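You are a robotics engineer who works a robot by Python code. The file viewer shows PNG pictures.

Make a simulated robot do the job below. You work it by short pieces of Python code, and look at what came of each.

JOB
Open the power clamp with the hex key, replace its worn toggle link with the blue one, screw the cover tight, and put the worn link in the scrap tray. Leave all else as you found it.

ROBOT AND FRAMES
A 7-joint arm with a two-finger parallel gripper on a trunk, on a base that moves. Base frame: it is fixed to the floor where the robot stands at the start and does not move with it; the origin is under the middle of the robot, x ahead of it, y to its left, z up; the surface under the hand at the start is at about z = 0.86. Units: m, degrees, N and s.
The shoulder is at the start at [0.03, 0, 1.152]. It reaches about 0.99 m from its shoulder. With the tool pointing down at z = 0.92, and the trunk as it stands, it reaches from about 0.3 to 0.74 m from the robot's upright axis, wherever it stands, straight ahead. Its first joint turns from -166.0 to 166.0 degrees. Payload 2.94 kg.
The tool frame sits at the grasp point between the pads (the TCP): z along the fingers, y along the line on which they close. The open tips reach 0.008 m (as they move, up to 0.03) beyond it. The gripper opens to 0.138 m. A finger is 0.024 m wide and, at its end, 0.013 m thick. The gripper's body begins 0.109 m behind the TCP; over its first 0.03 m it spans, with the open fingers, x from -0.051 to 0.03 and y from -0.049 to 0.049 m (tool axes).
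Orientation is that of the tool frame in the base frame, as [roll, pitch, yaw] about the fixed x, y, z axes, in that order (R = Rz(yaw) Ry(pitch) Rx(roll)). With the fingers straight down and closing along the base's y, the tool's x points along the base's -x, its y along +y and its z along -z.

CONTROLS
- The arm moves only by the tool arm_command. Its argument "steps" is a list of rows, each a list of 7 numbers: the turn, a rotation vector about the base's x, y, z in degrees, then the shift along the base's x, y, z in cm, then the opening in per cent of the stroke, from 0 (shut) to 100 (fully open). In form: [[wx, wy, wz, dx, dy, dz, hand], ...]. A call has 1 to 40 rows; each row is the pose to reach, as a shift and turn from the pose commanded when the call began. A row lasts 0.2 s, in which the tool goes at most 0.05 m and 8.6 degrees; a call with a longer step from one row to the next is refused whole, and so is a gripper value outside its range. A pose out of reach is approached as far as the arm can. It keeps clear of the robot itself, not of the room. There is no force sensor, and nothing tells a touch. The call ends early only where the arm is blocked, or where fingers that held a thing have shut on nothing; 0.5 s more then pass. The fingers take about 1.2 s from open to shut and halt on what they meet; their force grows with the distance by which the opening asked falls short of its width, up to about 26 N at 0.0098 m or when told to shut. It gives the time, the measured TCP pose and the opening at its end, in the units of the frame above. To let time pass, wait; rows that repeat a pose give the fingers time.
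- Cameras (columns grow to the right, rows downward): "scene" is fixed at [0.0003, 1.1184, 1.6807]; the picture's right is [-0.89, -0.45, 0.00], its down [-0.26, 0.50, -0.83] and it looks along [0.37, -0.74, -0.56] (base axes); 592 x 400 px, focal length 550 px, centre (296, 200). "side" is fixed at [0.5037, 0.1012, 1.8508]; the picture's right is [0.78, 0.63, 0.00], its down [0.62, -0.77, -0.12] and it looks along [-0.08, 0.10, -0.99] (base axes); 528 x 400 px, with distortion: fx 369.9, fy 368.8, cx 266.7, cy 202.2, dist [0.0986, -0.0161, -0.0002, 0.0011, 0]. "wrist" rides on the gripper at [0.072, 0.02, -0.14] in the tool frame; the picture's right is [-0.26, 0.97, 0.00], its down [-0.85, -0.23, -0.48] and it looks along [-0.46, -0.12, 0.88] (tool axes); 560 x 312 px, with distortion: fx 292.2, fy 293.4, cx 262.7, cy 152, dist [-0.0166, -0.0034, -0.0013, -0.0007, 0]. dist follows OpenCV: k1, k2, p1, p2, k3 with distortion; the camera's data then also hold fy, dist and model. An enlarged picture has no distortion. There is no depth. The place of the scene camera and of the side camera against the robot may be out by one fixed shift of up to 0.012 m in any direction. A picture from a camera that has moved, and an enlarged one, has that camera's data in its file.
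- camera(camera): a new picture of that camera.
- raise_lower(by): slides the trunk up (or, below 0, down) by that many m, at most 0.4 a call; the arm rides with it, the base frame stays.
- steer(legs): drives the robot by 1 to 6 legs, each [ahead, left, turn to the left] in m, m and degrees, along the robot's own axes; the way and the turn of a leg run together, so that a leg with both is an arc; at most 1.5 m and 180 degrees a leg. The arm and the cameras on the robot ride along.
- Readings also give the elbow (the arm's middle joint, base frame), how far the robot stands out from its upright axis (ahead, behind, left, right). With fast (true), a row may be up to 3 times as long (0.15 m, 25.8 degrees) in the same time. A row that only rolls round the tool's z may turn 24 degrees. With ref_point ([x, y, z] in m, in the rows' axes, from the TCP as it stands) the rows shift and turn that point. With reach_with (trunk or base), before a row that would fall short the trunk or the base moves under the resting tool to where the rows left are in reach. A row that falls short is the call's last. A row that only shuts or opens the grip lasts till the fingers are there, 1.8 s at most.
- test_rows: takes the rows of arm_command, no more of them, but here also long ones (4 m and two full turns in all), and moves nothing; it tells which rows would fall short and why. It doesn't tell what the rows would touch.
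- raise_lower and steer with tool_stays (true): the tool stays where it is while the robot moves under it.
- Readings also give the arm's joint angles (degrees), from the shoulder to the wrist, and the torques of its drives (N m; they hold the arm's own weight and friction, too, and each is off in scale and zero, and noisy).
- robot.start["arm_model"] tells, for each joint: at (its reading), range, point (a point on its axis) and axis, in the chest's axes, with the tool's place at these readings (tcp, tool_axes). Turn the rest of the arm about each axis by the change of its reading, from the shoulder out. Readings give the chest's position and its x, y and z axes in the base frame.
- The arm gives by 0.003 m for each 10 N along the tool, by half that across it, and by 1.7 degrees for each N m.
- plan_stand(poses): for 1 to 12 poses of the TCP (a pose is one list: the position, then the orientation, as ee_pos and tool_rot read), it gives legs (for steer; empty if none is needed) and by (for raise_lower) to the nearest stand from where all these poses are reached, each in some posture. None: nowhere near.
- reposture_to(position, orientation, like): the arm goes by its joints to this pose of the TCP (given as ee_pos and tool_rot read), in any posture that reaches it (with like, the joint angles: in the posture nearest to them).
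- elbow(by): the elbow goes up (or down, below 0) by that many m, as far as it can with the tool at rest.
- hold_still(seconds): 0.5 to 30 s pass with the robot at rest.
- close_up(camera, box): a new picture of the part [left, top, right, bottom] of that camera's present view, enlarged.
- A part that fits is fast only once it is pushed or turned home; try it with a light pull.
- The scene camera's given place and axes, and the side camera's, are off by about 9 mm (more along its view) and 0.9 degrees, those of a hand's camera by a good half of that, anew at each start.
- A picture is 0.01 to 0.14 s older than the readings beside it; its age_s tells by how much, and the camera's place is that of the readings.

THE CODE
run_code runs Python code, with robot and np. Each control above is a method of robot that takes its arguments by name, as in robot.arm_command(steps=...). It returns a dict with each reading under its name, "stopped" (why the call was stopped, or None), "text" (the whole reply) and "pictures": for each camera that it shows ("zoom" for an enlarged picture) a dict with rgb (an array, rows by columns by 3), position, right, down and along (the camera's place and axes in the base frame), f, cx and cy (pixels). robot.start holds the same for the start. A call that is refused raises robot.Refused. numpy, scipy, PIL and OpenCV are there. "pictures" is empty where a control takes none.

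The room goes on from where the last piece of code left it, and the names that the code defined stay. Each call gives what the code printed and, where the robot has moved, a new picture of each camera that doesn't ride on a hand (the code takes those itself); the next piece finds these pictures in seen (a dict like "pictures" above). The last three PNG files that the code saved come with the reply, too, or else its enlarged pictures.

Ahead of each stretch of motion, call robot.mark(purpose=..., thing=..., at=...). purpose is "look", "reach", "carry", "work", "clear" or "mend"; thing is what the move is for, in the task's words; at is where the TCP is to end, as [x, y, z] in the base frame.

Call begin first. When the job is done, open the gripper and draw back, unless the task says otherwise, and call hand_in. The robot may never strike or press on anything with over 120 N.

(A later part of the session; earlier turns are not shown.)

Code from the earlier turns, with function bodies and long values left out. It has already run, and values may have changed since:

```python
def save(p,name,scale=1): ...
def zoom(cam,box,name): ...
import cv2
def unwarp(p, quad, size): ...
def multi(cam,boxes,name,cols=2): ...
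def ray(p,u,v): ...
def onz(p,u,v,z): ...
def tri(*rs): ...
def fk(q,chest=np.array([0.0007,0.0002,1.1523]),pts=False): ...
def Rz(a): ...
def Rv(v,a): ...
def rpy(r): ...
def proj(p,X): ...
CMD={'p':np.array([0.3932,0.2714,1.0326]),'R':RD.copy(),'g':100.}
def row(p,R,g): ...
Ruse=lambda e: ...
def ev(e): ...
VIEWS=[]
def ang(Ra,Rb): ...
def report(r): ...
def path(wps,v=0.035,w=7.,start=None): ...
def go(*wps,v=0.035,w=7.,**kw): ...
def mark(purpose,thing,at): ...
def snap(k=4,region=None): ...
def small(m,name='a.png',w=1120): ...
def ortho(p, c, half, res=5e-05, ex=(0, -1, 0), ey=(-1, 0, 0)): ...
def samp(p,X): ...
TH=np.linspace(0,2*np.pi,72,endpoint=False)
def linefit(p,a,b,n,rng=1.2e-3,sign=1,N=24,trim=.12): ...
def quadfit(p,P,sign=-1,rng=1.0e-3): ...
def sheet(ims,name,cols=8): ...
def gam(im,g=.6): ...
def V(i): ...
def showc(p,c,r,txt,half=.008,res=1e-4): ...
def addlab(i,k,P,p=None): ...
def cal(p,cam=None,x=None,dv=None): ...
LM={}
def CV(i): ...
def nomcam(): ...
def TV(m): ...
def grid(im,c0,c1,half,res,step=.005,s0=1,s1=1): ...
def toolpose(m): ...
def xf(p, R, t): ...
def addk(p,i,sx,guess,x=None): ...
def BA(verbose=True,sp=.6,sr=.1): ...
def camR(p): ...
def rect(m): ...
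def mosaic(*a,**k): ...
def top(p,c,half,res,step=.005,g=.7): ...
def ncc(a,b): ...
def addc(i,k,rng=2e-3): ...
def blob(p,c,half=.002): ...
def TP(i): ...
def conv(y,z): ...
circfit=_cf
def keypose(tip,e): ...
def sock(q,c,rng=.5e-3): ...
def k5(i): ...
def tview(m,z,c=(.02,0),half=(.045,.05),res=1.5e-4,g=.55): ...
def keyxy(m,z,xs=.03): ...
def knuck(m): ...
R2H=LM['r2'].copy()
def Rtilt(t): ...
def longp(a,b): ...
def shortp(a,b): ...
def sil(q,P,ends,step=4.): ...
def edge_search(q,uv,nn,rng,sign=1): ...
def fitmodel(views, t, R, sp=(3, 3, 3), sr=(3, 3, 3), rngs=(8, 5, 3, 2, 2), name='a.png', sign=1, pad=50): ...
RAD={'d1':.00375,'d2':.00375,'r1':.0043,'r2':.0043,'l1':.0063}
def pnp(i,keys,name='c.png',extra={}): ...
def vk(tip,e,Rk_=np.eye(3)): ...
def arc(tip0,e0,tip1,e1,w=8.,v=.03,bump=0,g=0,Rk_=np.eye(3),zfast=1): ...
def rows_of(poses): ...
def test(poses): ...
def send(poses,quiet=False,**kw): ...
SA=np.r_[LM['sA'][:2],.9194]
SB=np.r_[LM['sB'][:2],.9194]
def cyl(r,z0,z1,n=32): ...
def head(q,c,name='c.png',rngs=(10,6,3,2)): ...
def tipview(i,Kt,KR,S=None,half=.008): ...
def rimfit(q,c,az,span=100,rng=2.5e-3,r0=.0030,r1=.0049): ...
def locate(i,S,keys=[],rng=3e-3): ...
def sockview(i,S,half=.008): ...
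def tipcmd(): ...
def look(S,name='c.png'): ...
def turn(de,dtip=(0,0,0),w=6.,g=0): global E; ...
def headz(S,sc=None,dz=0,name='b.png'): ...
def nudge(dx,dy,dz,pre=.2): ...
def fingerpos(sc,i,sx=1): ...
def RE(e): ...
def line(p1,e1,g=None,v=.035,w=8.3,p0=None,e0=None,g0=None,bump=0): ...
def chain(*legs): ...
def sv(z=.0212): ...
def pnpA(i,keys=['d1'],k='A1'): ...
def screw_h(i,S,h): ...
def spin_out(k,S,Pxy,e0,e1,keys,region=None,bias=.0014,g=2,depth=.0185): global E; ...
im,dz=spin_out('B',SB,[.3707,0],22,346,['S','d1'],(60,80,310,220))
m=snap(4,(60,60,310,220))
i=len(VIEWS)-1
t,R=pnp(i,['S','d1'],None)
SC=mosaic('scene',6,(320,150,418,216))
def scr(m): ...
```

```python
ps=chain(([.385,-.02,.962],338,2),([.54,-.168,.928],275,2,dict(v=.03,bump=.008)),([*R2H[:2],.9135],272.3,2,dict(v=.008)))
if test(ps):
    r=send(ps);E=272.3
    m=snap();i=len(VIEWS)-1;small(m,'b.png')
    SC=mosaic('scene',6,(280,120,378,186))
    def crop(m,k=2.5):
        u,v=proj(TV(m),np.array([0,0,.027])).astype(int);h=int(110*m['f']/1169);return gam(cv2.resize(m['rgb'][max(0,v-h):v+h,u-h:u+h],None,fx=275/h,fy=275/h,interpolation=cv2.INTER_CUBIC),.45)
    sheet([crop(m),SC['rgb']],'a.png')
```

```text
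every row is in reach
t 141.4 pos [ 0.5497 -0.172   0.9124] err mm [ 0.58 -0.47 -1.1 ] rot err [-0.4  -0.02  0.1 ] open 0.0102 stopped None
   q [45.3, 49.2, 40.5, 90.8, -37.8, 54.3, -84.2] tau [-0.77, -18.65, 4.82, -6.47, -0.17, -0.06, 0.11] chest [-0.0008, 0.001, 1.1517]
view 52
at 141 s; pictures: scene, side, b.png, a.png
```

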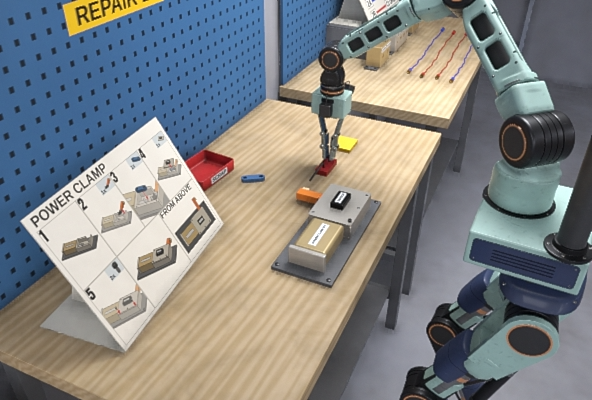

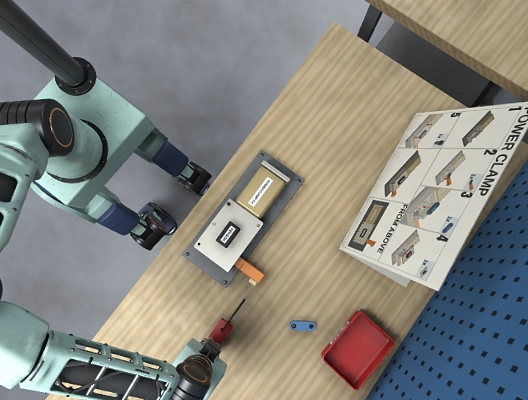

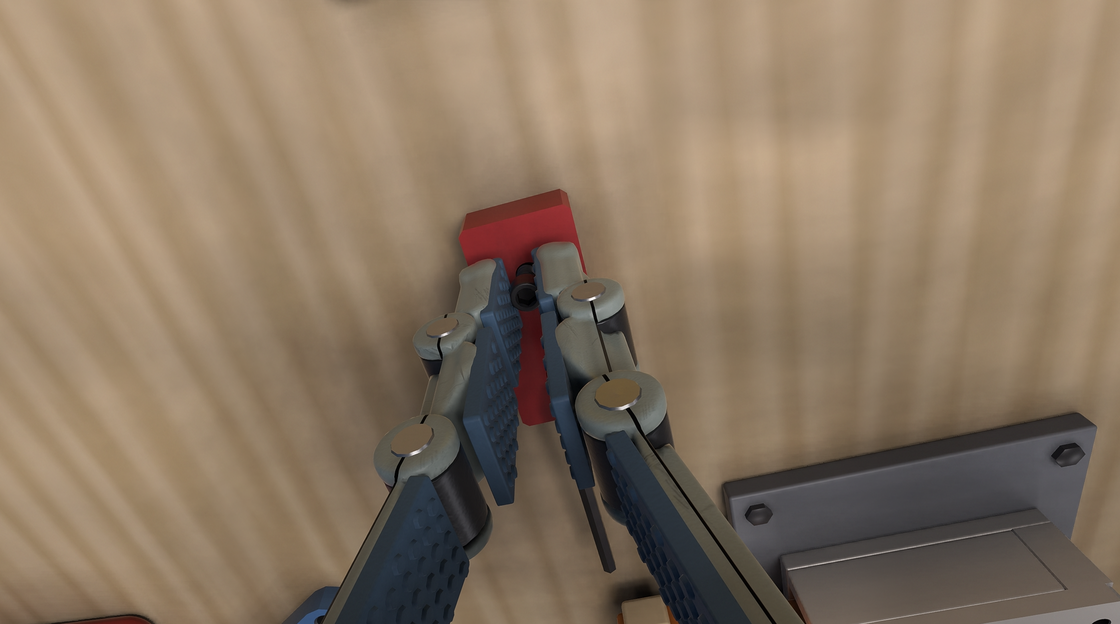

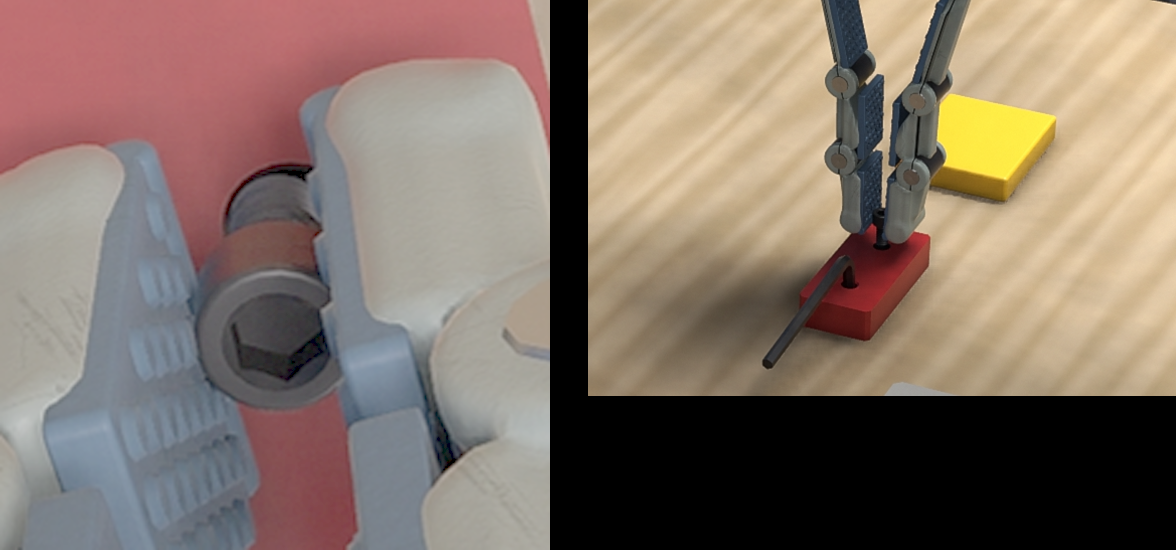

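```python
def axview(m,z,rs=(.003,.0043),c=(0,0),half=.008):
    res=3e-5;im=gam(ortho(TV(m),[c[0],c[1],z],half,res,(0,1,0),(-1,0,0)),.42).copy();n=im.shape[0]//2
    for r_ in rs:
        for a in TH[::2]: cv2.circle(im,(int(round(n+r_/res*np.cos(a))),int(round(n+r_/res*np.sin(a)))),1,(0,255,0),-1)
    return im
sheet([axview(m,.0355),headz(R2H+[0,0,.008],SC),axview(m,.0184,(.00315,.0047))],'a.png')
```

```text
at 141 s; pictures: a.png
```

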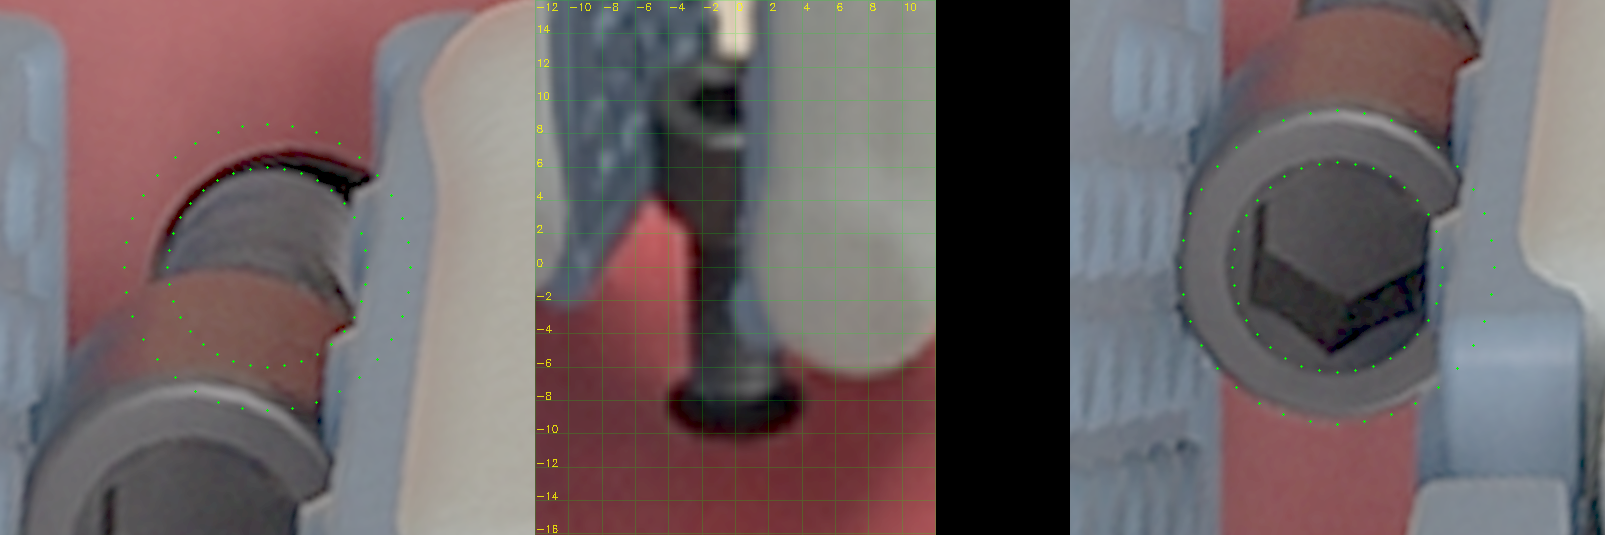

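```python
p_=CMD['p']+CMD['R']@[-.0009,.0007,0]
r=go((p_,None,None),(p_-[0,0,.0088],None,None),v=.002)
m=snap(4,(200,80,340,200));SC=mosaic('scene',6,(280,120,378,186))
sheet([crop(m),headz(R2H+[0,0,.008],SC),axview(m,.0184,(.00315,.0047))],'a.png')
```

```text
t 142.9 pos [ 0.547  -0.1712  0.9059] err mm [-1.38 -0.54  1.2 ] rot err [-0.01  0.2   0.1 ] open 0.0102 stopped None
   q [45.3, 50.1, 40.1, 90.8, -37.9, 53.6, -84.4] tau [-1.01, -18.54, 4.92, -6.18, -0.06, -0.06, 0.18] chest [-0.0007, 0.001, 1.1517]
view 53
at 143 s; pictures: scene, side, a.png
```

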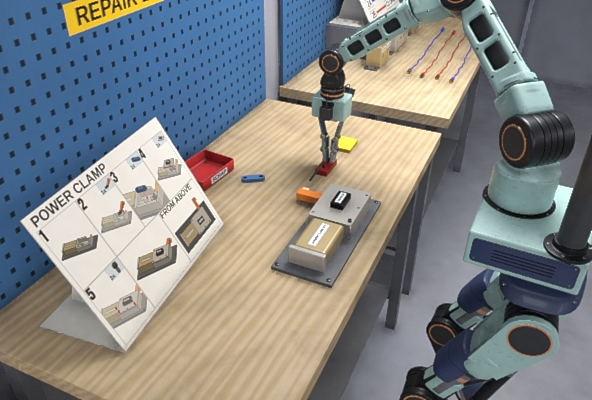

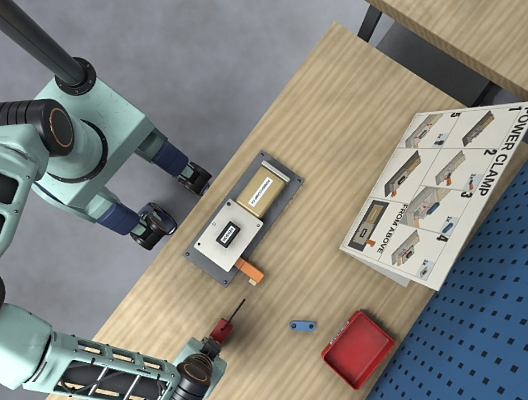

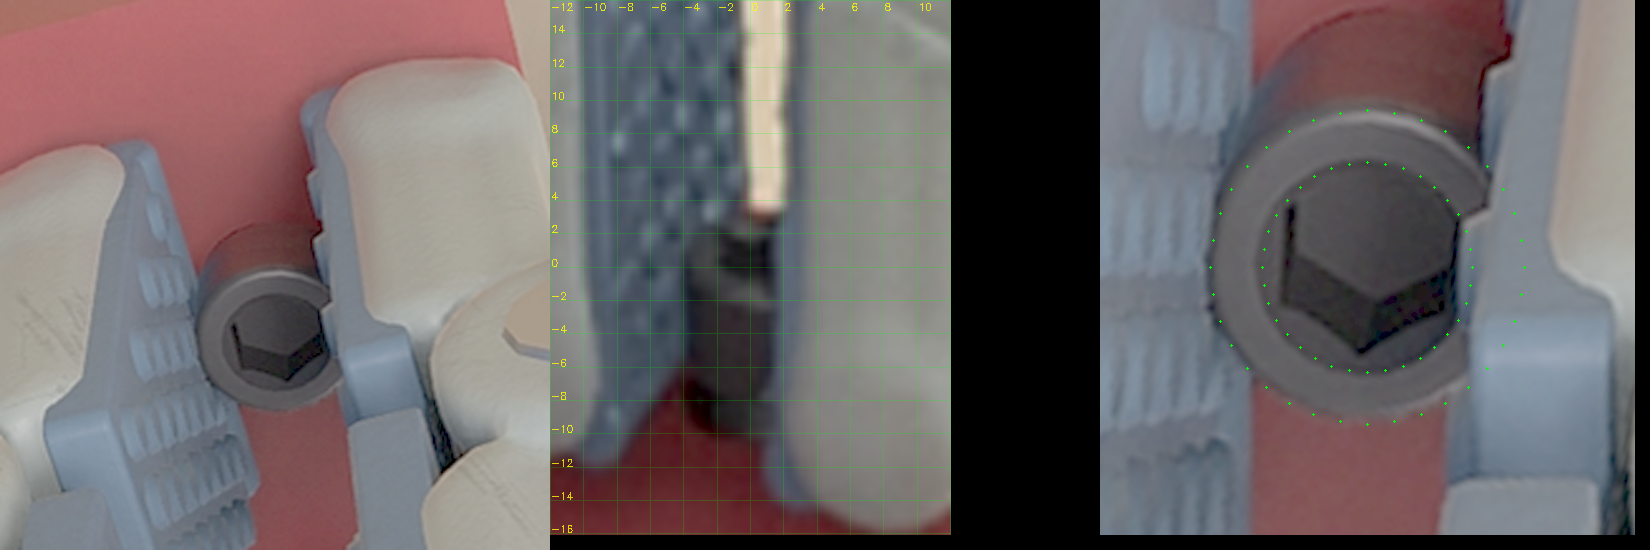

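```python
PR2=CMD['p'].copy()
mark('clear','first cover screw',CMD['p']+[0,0,.02]);r=go((CMD['p']+[0,0,.0006],None,12),(None,None,12),quiet=True)
mark('reach','second cover screw',[*SA[:2],.941])
ps=chain((CMD['p']+[0,0,.016],272.3,13,dict(v=.008)),([.53,-.16,.95],255,14,dict(w=12)),([*SA[:2],.966],52,14,dict(w=15,bump=.02)),([*SA[:2],.949],41,14,dict(w=5)))
if test(ps):
    r=send(ps,fast=True);E=41;m=snap();i=len(VIEWS)-1;small(m,'b.png');t,R=locate(i,LM['A1']);print('screw in tool',R.T@(LM['A1']-t)*1e3)
    sheet([sockview(i,LM['A1']),headz(R2H+[0,0,.006])],'a.png')
```

```text
every row is in reach
t 148.4 pos [0.3647 0.1238 0.95  ] err mm [-1.2  -0.12  1.  ] rot err [-0.14  0.01  0.3 ] open 0.0197 stopped None
   q [-12.7, 15.8, 8.5, 129.8, -4.3, 34.8, 163.2] tau [-0.84, -10.7, 0.2, -5.57, -0.05, -0.09, 0.13] chest [-0.0008, 0.001, 1.151]
view 54
pnp [-0.8   0.82  0.16  0.01  0.01  0.  ] max px 0.02  tool-cmd [-0.92  0.14  0.01]
screw in tool [ 0.6999  0.7285 29.0103]
at 148 s; pictures: scene, side, b.png, a.png
```

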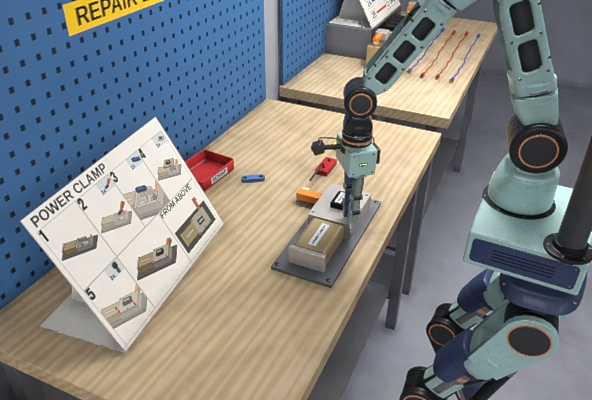

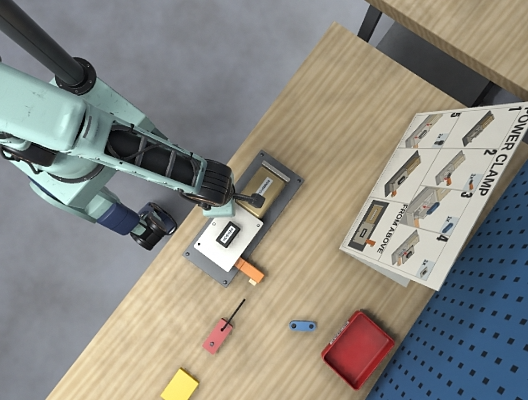

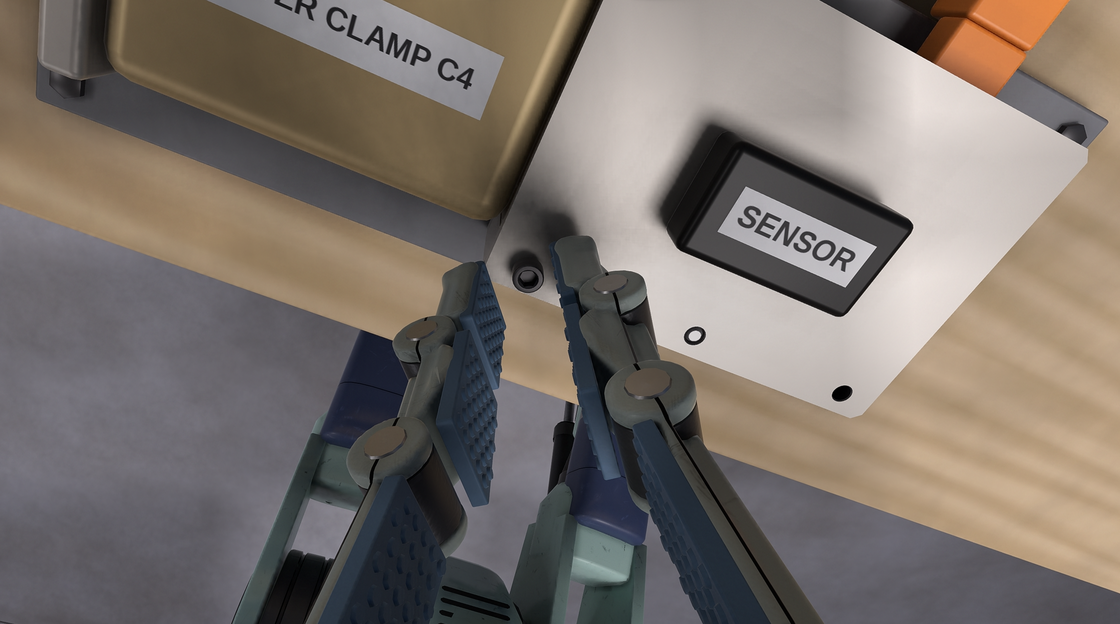

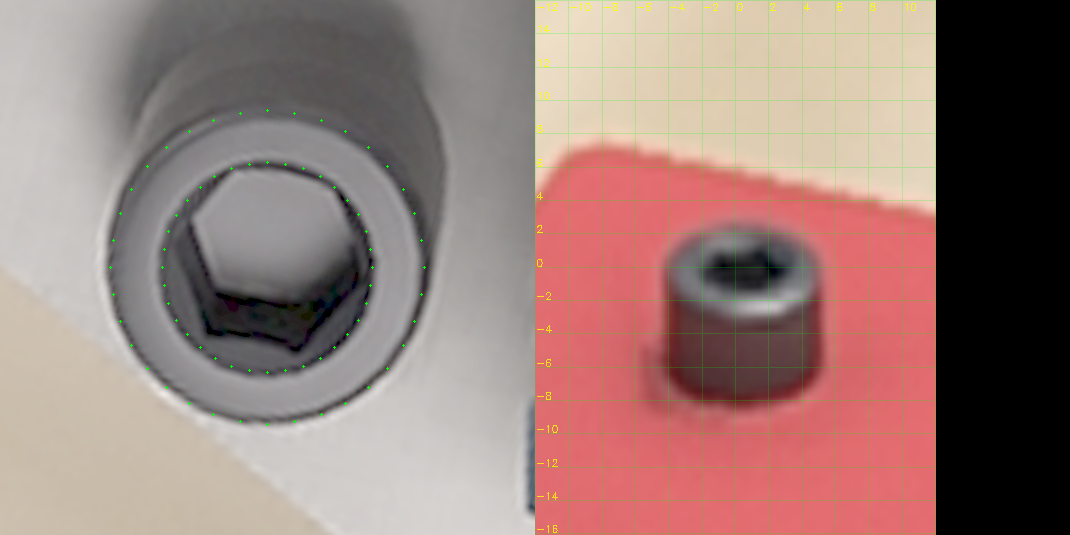

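```python
t,R=locate(i,LM['A1'],['S','d1']);PAxy=SA[:2]-(t-CMD['p'])[:2]*.7
q=CV(i);c,r_=circfit(q,[*SB[:2],.9135],.0036);print('hole B',c,r_);LM['oB']=np.r_[SB[:2],.9135];RAD['oB']=r_
mark('work','second cover screw',[*PAxy,.9415])
if test(line([*PAxy,.9415],381,w=22)):
    go(([*PAxy,.9415],None,12),v=.004,quiet=True);ims=[]
    for k in range(2):
        im,dz=spin_out('A',SA,PAxy,41,381,['S','d1'],(210,40,490,200),bias=0);ims.append(im)
    sheet(ims,'a.png')
```

```text
pnp [-1.11  0.8  -0.27 -0.08 -0.2  -0.18] max px 0.47  tool-cmd [-1.23  0.11 -0.42]
hole B [ 0.3708 -0.0003  0.9135] 0.0036266762902752545
every row is in reach
t 153.8 pos [0.3656 0.123  0.9429] err mm [-1.16 -0.84  0.46] rot err [-0.2   0.24  0.1 ] open 0.0089 stopped None
   q [42.9, 48.8, 79.7, 129.5, -60.0, 58.8, -127.3] tau [-0.91, -10.5, 6.32, -6.09, -1.04, -0.46, 0.13] chest [-0.0002, 0.0005, 1.1518]
view 55
pnp [-0.95  1.11  0.12 -0.05 -0.22 -0.27] max px 0.48  tool-cmd [-0.62  0.21  0.89]
A turns 1.6 height mm 1.69 [np.float64(0.01), np.float64(0.01)] head in tool [-0.18 -0.02 22.24]
t 162.4 pos [0.3653 0.124  0.9439] err mm [-1.46  0.16  1.46] rot err [ 0.17 -0.15  0.5 ] open 0.0097 stopped None
   q [43.3, 49.2, 80.0, 129.7, -60.8, 58.6, -127.1] tau [-0.21, -9.46, 6.23, -4.74, -0.18, -0.02, 0.13] chest [0.0002, -0.0001, 1.15]
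view 56
pnp [-0.82  1.11  1.16 -0.1  -0.17 -0.08] max px 0.4  tool-cmd [0.36 0.58 0.65]
A turns 2.54 height mm 2.6 [np.float64(0.03), np.float64(0.03)] head in tool [-1.41 -0.01 21.09]
at 162 s; pictures: scene, side, a.png
```

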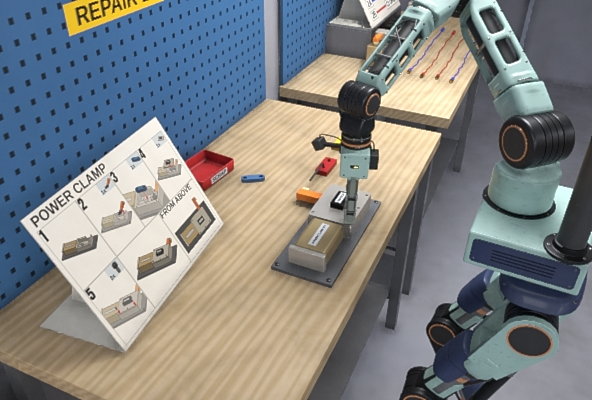

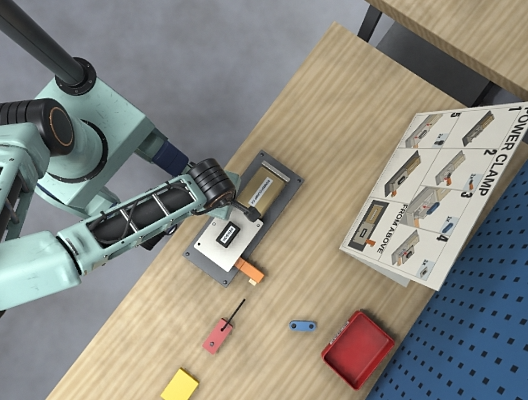

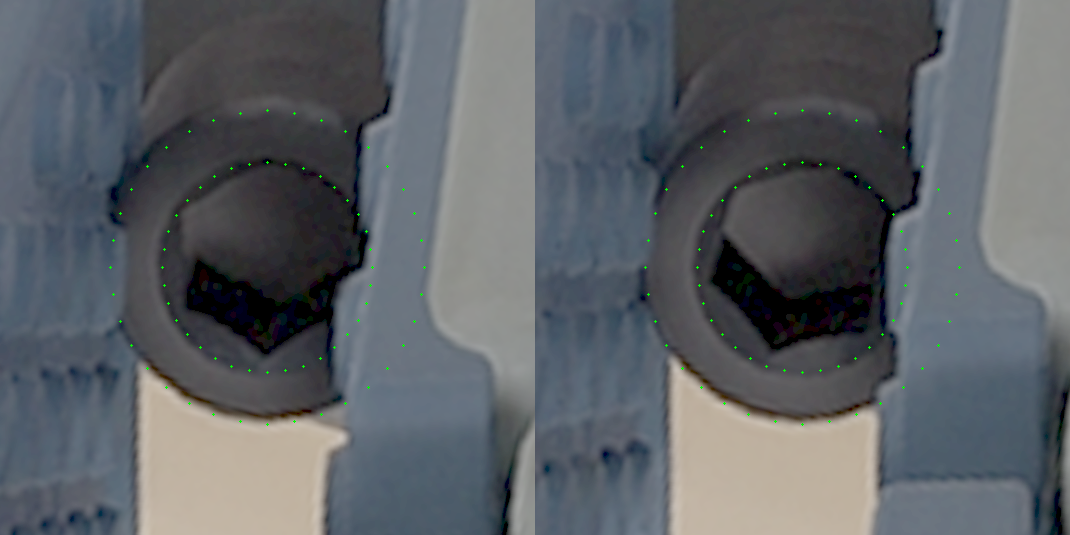

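```python
PAxy=SA[:2]+[.0004,-.0001];ims=[]
for k in range(3):
    im,dz=spin_out('A',SA,PAxy,41,381,['S','d1'],(210,40,490,200),bias=.0014 if k==2 else 0);ims.append(im)
sheet(ims,'a.png')
```

```text
t 170.7 pos [0.3662 0.1238 0.9426] err mm [-0.1  -0.02  0.16] rot err [ 0.13 -0.06  0.1 ] open 0.0095 stopped None
   q [43.2, 48.9, 79.7, 129.8, -60.6, 58.2, -126.9] tau [-0.39, -10.1, 6.91, -4.93, -0.1, 0.16, 0.12] chest [0.0004, -0.0001, 1.1505]
view 57
pnp [-1.51  1.24  0.22 -0.13 -0.23 -0.01] max px 0.58  tool-cmd [0.26 0.36 0.4 ]
A turns 3.49 height mm 3.73 [np.float64(0.05), np.float64(0.05)] head in tool [-0.78  0.02 19.72]
t 179.0 pos [0.3661 0.1246 0.9427] err mm [-0.2   0.78 -0.03] rot err [-0.13  0.06  0.1 ] open 0.0095 stopped None
   q [43.0, 48.9, 79.8, 129.6, -60.3, 58.6, -127.0] tau [-0.51, -9.83, 6.54, -5.05, -0.18, -0.16, 0.11] chest [0.0004, 0.0004, 1.152]
view 58
pnp [-0.96  1.12  0.29 -0.06 -0.24 -0.15] max px 0.53  tool-cmd [ 0.44  0.46 -0.11]
A turns 4.43 height mm 4.5 [np.float64(0.0), np.float64(0.0)] head in tool [-0.89 -0.01 18.73]
t 187.4 pos [0.3662 0.1237 0.9443] err mm [-0.1  -0.12 -0.78] rot err [ 0.26 -0.11  0.1 ] open 0.01 stopped None
   q [43.4, 48.4, 79.6, 129.9, -60.1, 57.8, -127.3] tau [-1.21, -9.82, 6.58, -4.99, -0.03, 0.07, 0.18] chest [-0.0005, 0.0006, 1.1526]
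view 59
pnp [-0.43  1.94  1.13 -0.06 -0.17 -0.13] max px 0.41  tool-cmd [ 0.32  0.17 -0.72]
A turns 5.38 height mm 7.02 [np.float64(0.08), np.float64(0.08)] head in tool [-0.8  -0.16 17.93]
at 187 s; pictures: scene, side, a.png
```

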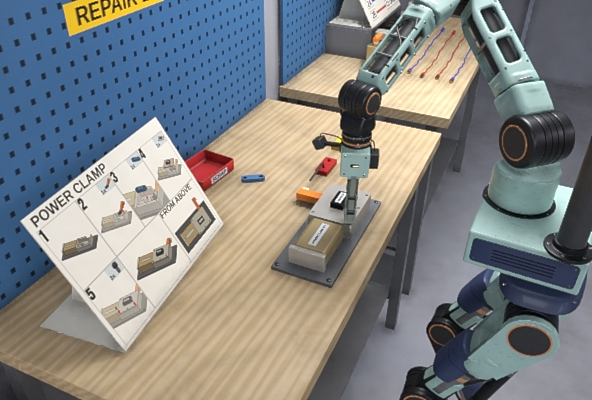

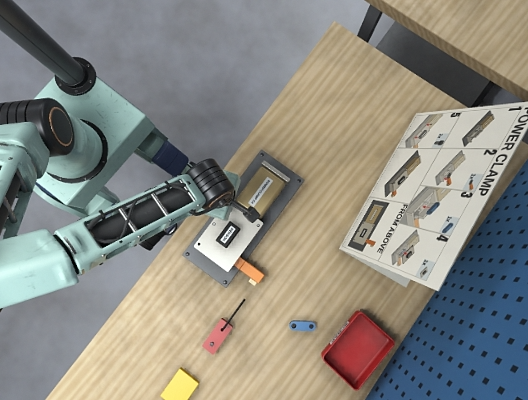

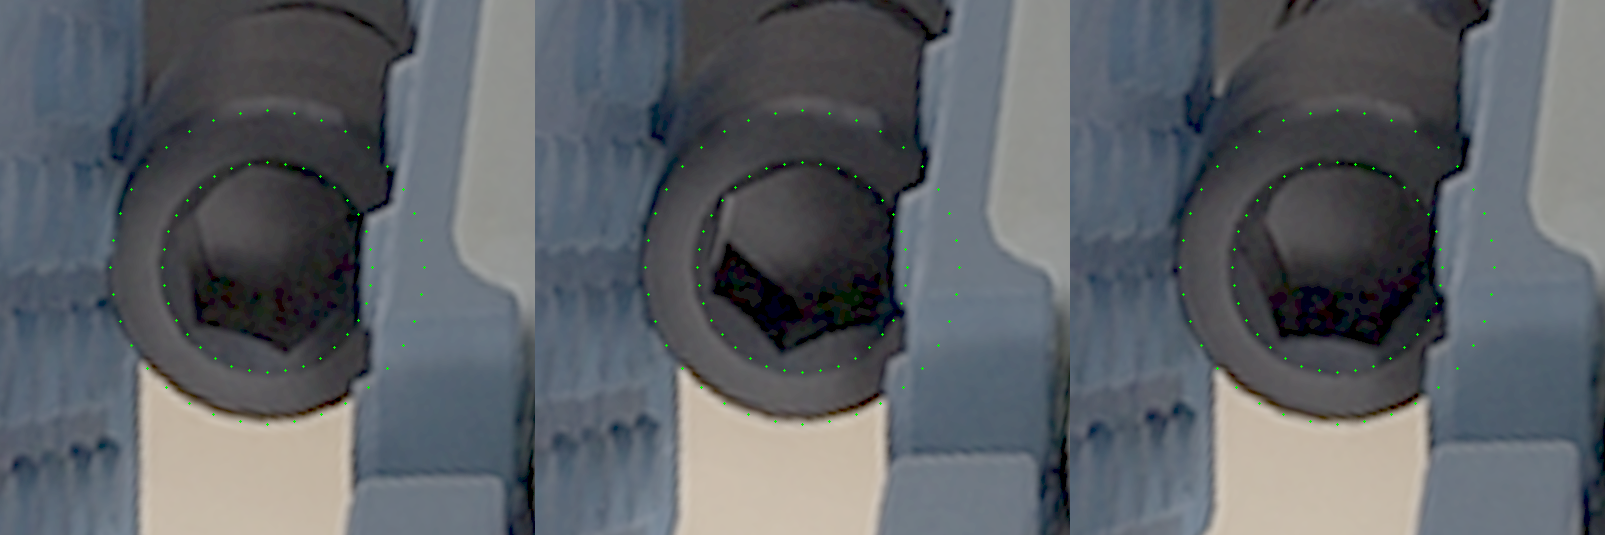

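```python
SEN=np.mean([LM['S'+str(j)] for j in range(4)],0);print(SEN)
mark('clear','second cover screw',CMD['p']+[0,0,.015])
go((CMD['p']+[-.0004,-.0002,-.001],None,None),quiet=True);go((None,None,13),quiet=True)
mark('reach','cover',[*SEN[:2],.943])
ps=chain((CMD['p']+[0,0,.012],381,13,dict(v=.008)),([.375,.113,.967],377,22),([*SEN[:2],.968],362.3,50,dict(v=.02)),([*SEN[:2],.962],362.3,50))
if test(ps):
    r=send(ps);E=362.3;m=snap();i=len(VIEWS)-1;small(m,'b.png');t,R=pnp(i,['S','d1','d2'],None);print('sensor in tool',R.T@(SEN-t)*1e3)
    sheet([top(CV(i),SEN-[0,0,.001],(.04,.025),1e-4),headz(SA)],'a.png')
```

```text
[0.4144 0.0637 0.9308]
every row is in reach
t 190.6 pos [0.4129 0.0636 0.9626] err mm [-1.49 -0.06  0.6 ] rot err [-0.11  0.2  -0.1 ] open 0.0683 stopped None
   q [51.0, 47.2, 78.1, 123.3, -55.8, 60.2, -123.8] tau [-1.2, -11.44, 6.46, -5.03, 0.0, -0.04, 0.15] chest [-0.0009, -0.0006, 1.1515]
view 60
pnp [-0.36  0.31  0.55 -0.04 -0.18  0.04] max px 0.43  tool-cmd [-0.49 -0.71 -1.24]
sensor in tool [ 0.5609 -0.7182 29.9129]
at 191 s; pictures: scene, side, b.png, a.png
```

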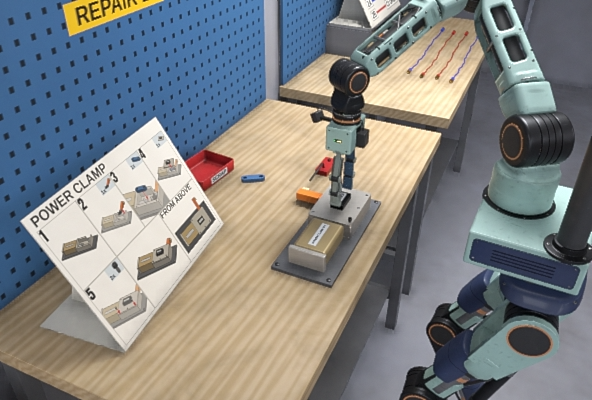

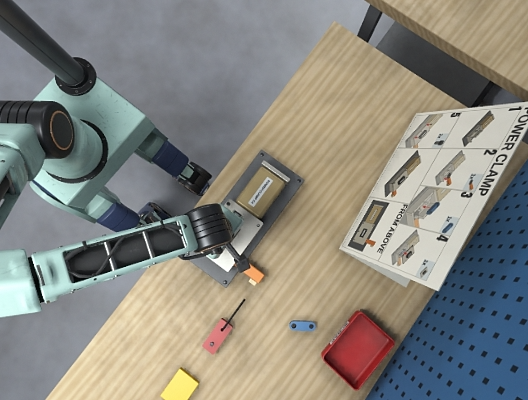

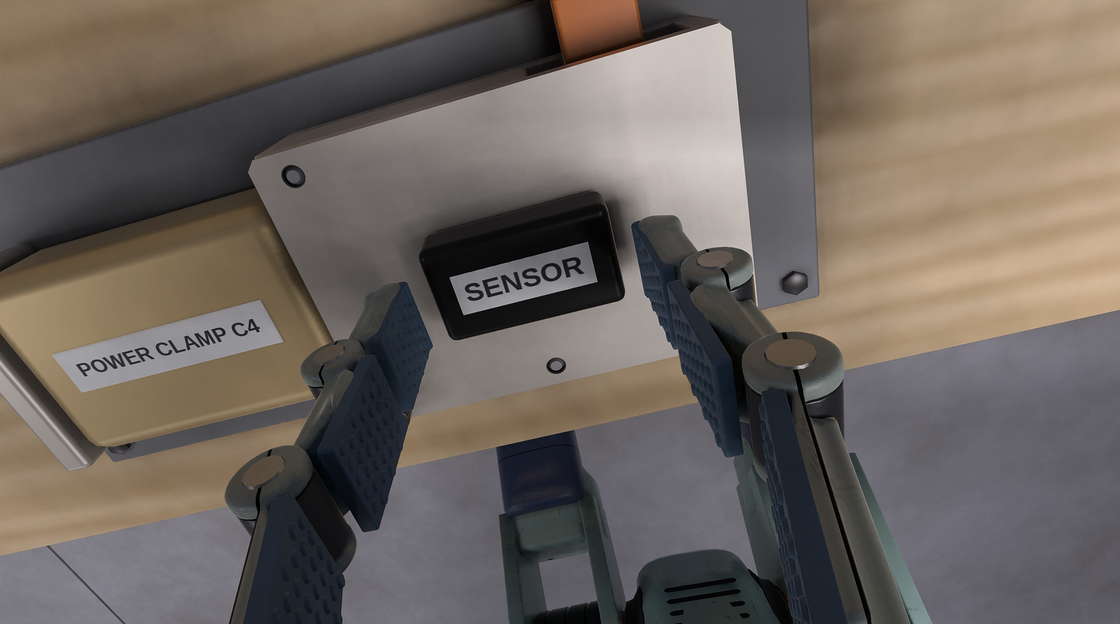

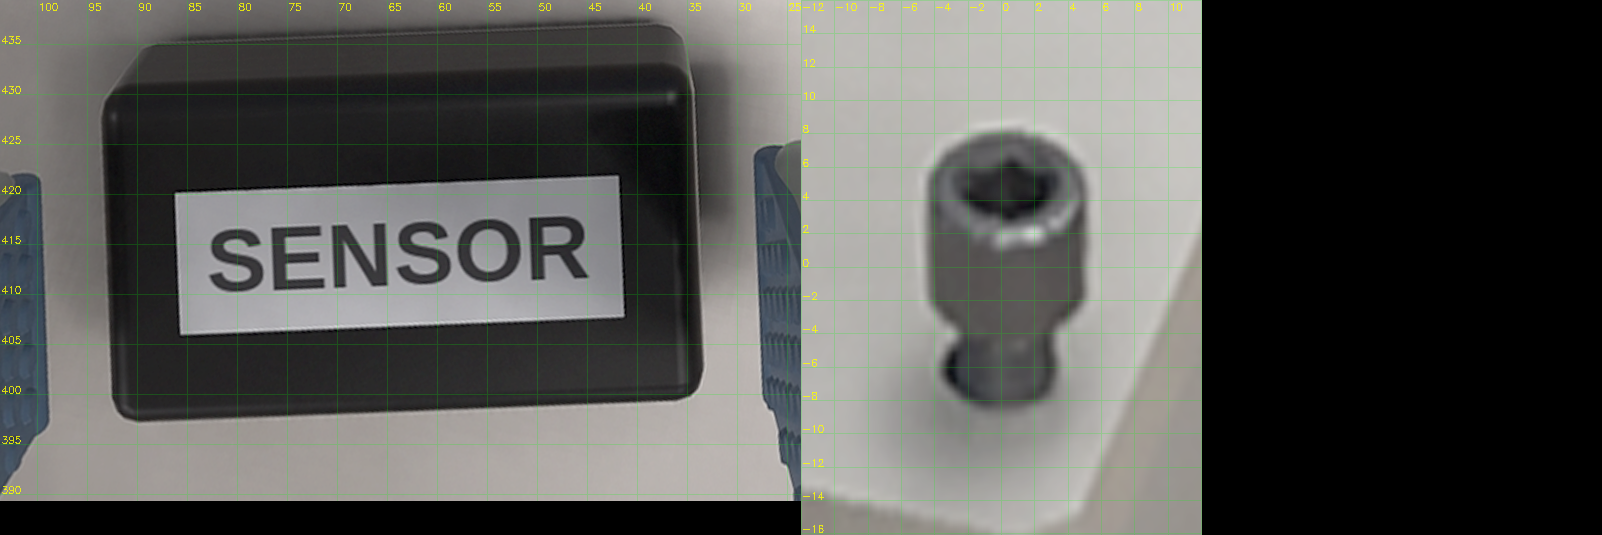

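```python
off=t-CMD['p'];PC=np.r_[SEN[:2],.9435]-off
go((PC+[0,0,.012],None,None),(PC,None,None),v=.007,quiet=True);r=go((None,None,30))
m=snap();i=len(VIEWS)-1;t,R=pnp(i,['S','d1','d2','P'],None);ICOV=i
mark('carry','cover',[.545,.15,.897])
r=go((PC+[0,0,.004],None,None),v=.002)
m=snap();i=len(VIEWS)-1;t,R=pnp(i,['P'],None);small(m,'b.png')
SC=mosaic('scene',6,(290,170,388,236));sheet([SC['rgb'],headz(SA,SC)],'a.png')
```

```text
t 192.3 pos [0.4146 0.0631 0.947 ] err mm [-0.28 -1.27  2.26] rot err [-0.2   0.09 -0.1 ] open 0.06 stopped None
   q [49.2, 48.2, 75.5, 123.7, -57.9, 58.5, -122.6] tau [-1.28, -11.04, 7.36, -4.49, 0.1, -0.62, 0.21] chest [-0.0008, -0.0008, 1.1515]
view 61
pnp [ 0.22 -0.36 -0.13 -0.16 -0.18 -0.04] max px 0.44  tool-cmd [ 0.1  -0.66 -0.08]
t 193.0 pos [0.4141 0.0639 0.947 ] err mm [-0.78 -0.47 -1.74] rot err [-0.11  0.2  -0.1 ] open 0.06 stopped None
   q [49.5, 48.1, 75.9, 123.6, -57.6, 58.7, -122.9] tau [-0.74, -11.68, 8.18, -5.54, 0.12, -0.06, 0.13] chest [-0.0006, -0.0006, 1.1514]
view 62
pnp [-0.7   1.16  0.57 -0.11 -0.01 -0.03] max px 0.4  tool-cmd [-0.01 -0.5  -2.28]
at 193 s; pictures: scene, side, b.png, a.png
```

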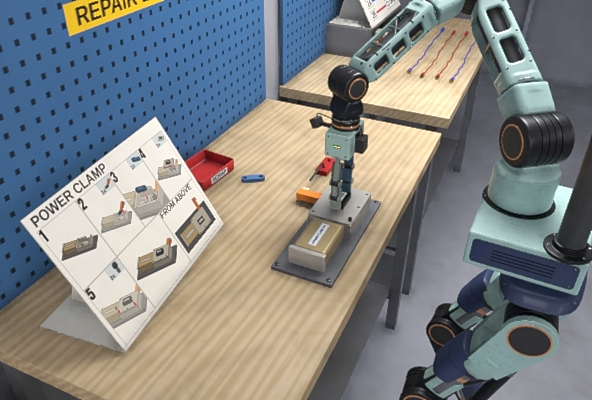

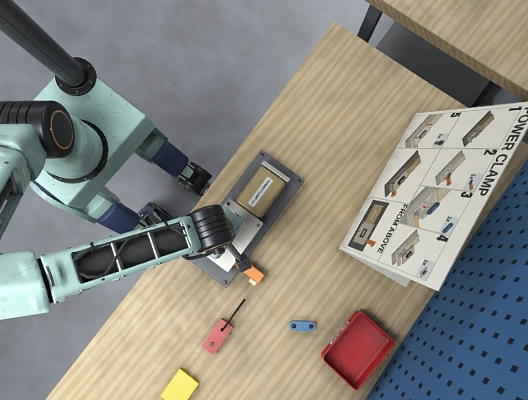

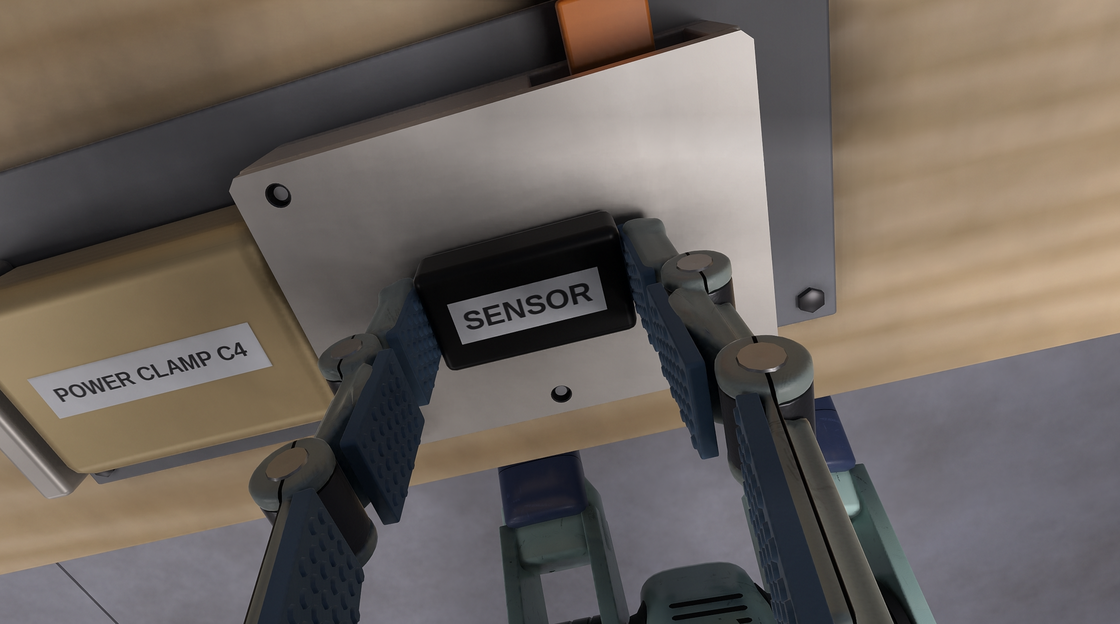

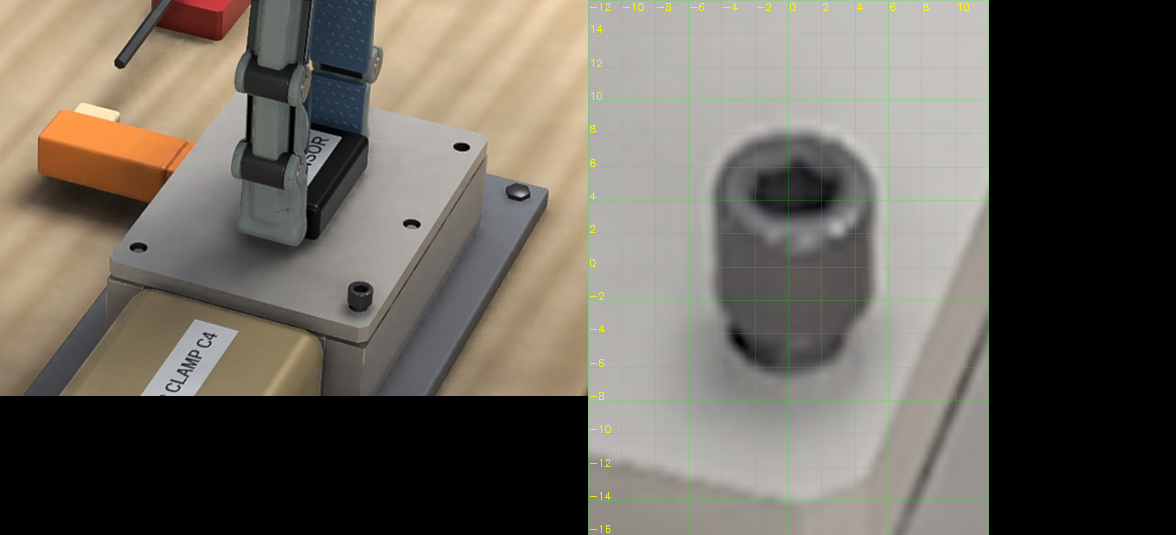

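```python
r=go((PC+[0,0,.0105],None,None),v=.0022)
SC=mosaic('scene',6,(290,170,388,236));sheet([SC['rgb'],headz(SA,SC)],'a.png')
```

```text
t 193.9 pos [0.4138 0.0636 0.9538] err mm [-1.08 -0.77 -1.44] rot err [-0.11  0.2  -0.1 ] open 0.06 stopped None
   q [50.1, 47.6, 76.8, 123.4, -56.6, 59.3, -123.4] tau [-1.24, -11.41, 7.65, -5.78, 0.03, 0.06, 0.2] chest [-0.0006, -0.0006, 1.1515]
at 194 s; pictures: scene, side, a.png
```

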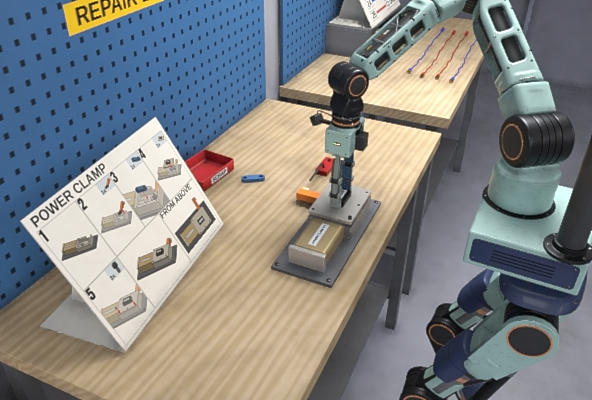

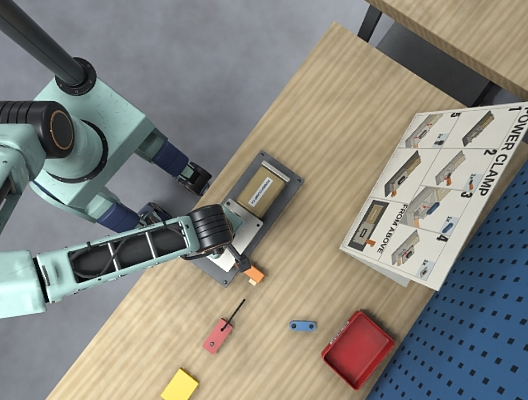

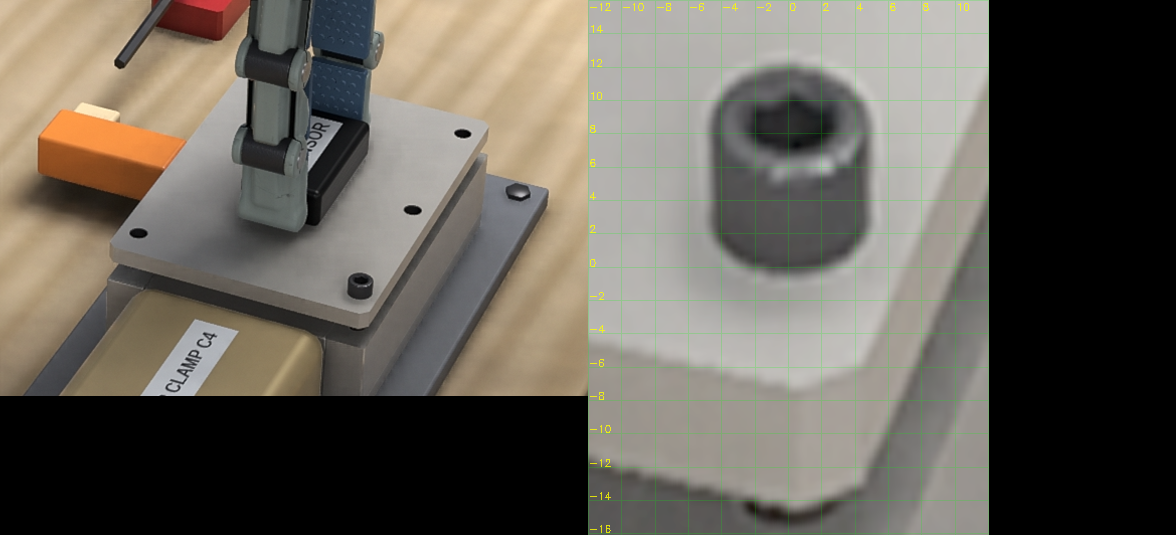

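```python
PD=np.array([.555,.145,.8998])
ps=chain((PC+[0,0,.022],362.3,30,dict(v=.006)),(PC+[.012,.007,.030],362.3,30,dict(v=.008)),([.545,.139,.972],362.3,30,dict(v=.02)),([*PD[:2],.955],362.3,30,dict(v=.012)),(PD+[0,0,.016],362.3,30,dict(v=.014)),(PD+[0,0,.008],362.3,30,dict(v=.004)),(PD+[0,0,.003],362.3,30,dict(v=.0017)))
if test(ps):
    r=send(ps);SA2=SA+np.r_[(PD-PC)[:2],-.0453];u,v=proj(cal(robot.start['pictures']['scene'],'scene'),PD-[0,0,.025]);SC=mosaic('scene',6,(int(u-49),int(v-33),int(u+49),int(v+33)))
    SD=mosaic('side',6,(185,190,273,290));sheet([SC['rgb'],headz(SA2,SC),SD['rgb']],'a.png')
```

```text
every row is in reach
t 198.6 pos [0.5545 0.1453 0.9013] err mm [-0.5  0.3 -1.5] rot err [ 0.1  0.1 -0.1] open 0.06 stopped None
   q [24.1, 63.4, 63.9, 91.6, -61.4, 66.0, -127.1] tau [-0.82, -19.64, 9.55, -4.97, -0.05, -0.01, 0.19] chest [-0.0005, -0.0009, 1.1522]
at 199 s; pictures: scene, side, a.png
```

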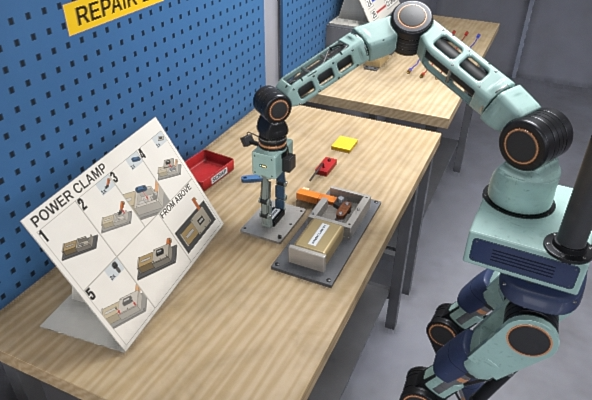

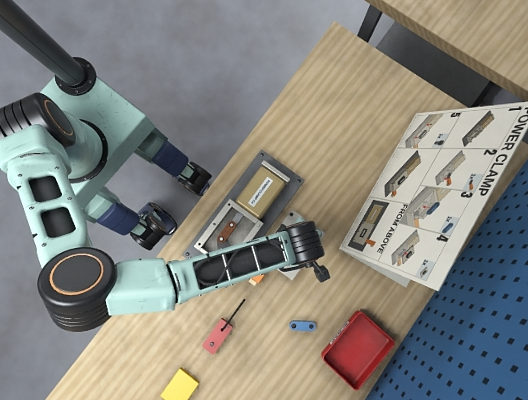

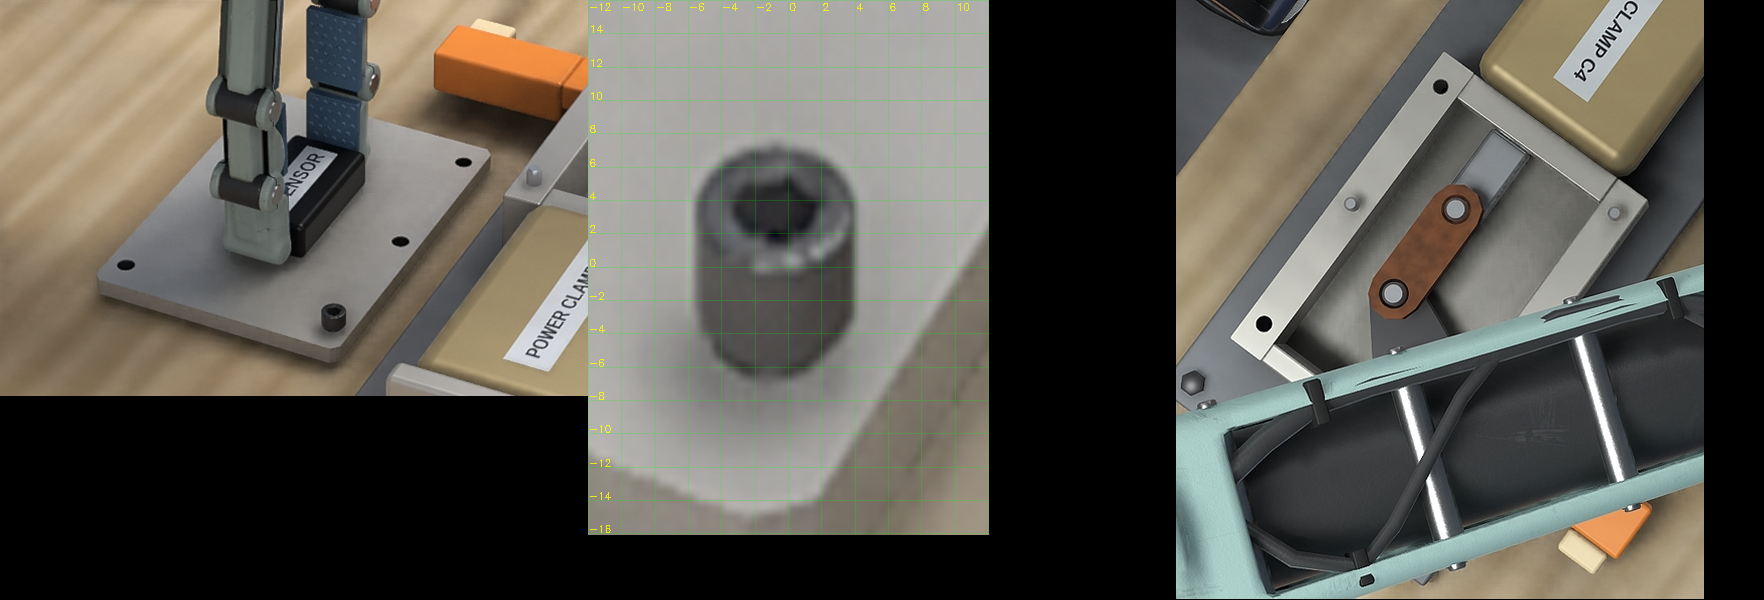

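```python
r=go((PD-[0,0,.0003],None,None),v=.0017);mark('clear','cover',PD+[0,0,.03]);go((None,None,50),quiet=True)
SDL=mosaic('side',6,(185,190,273,290));SCL=mosaic('scene',6,(290,175,388,241))
ims=[]
for z in(.9,):
    ims+=[top(cal(SDL),[.41,.06,z],(.07,.055),2e-4,.01),cv2.resize(SCL['rgb'],None,fx=1.5,fy=1.5,interpolation=cv2.INTER_CUBIC)]
sheet(ims,'a.png')
```

```text
t 199.3 pos [0.5537 0.1448 0.8994] err mm [-1.3 -0.2 -0.1] rot err [-0.   0.1 -0.1] open 0.06 stopped None
   q [23.9, 63.6, 63.7, 91.5, -61.5, 65.9, -127.0] tau [-1.12, -19.03, 8.85, -5.1, 0.0, 0.07, 0.15] chest [-0.0005, -0.0009, 1.1522]
at 200 s; pictures: scene, side, a.png
```

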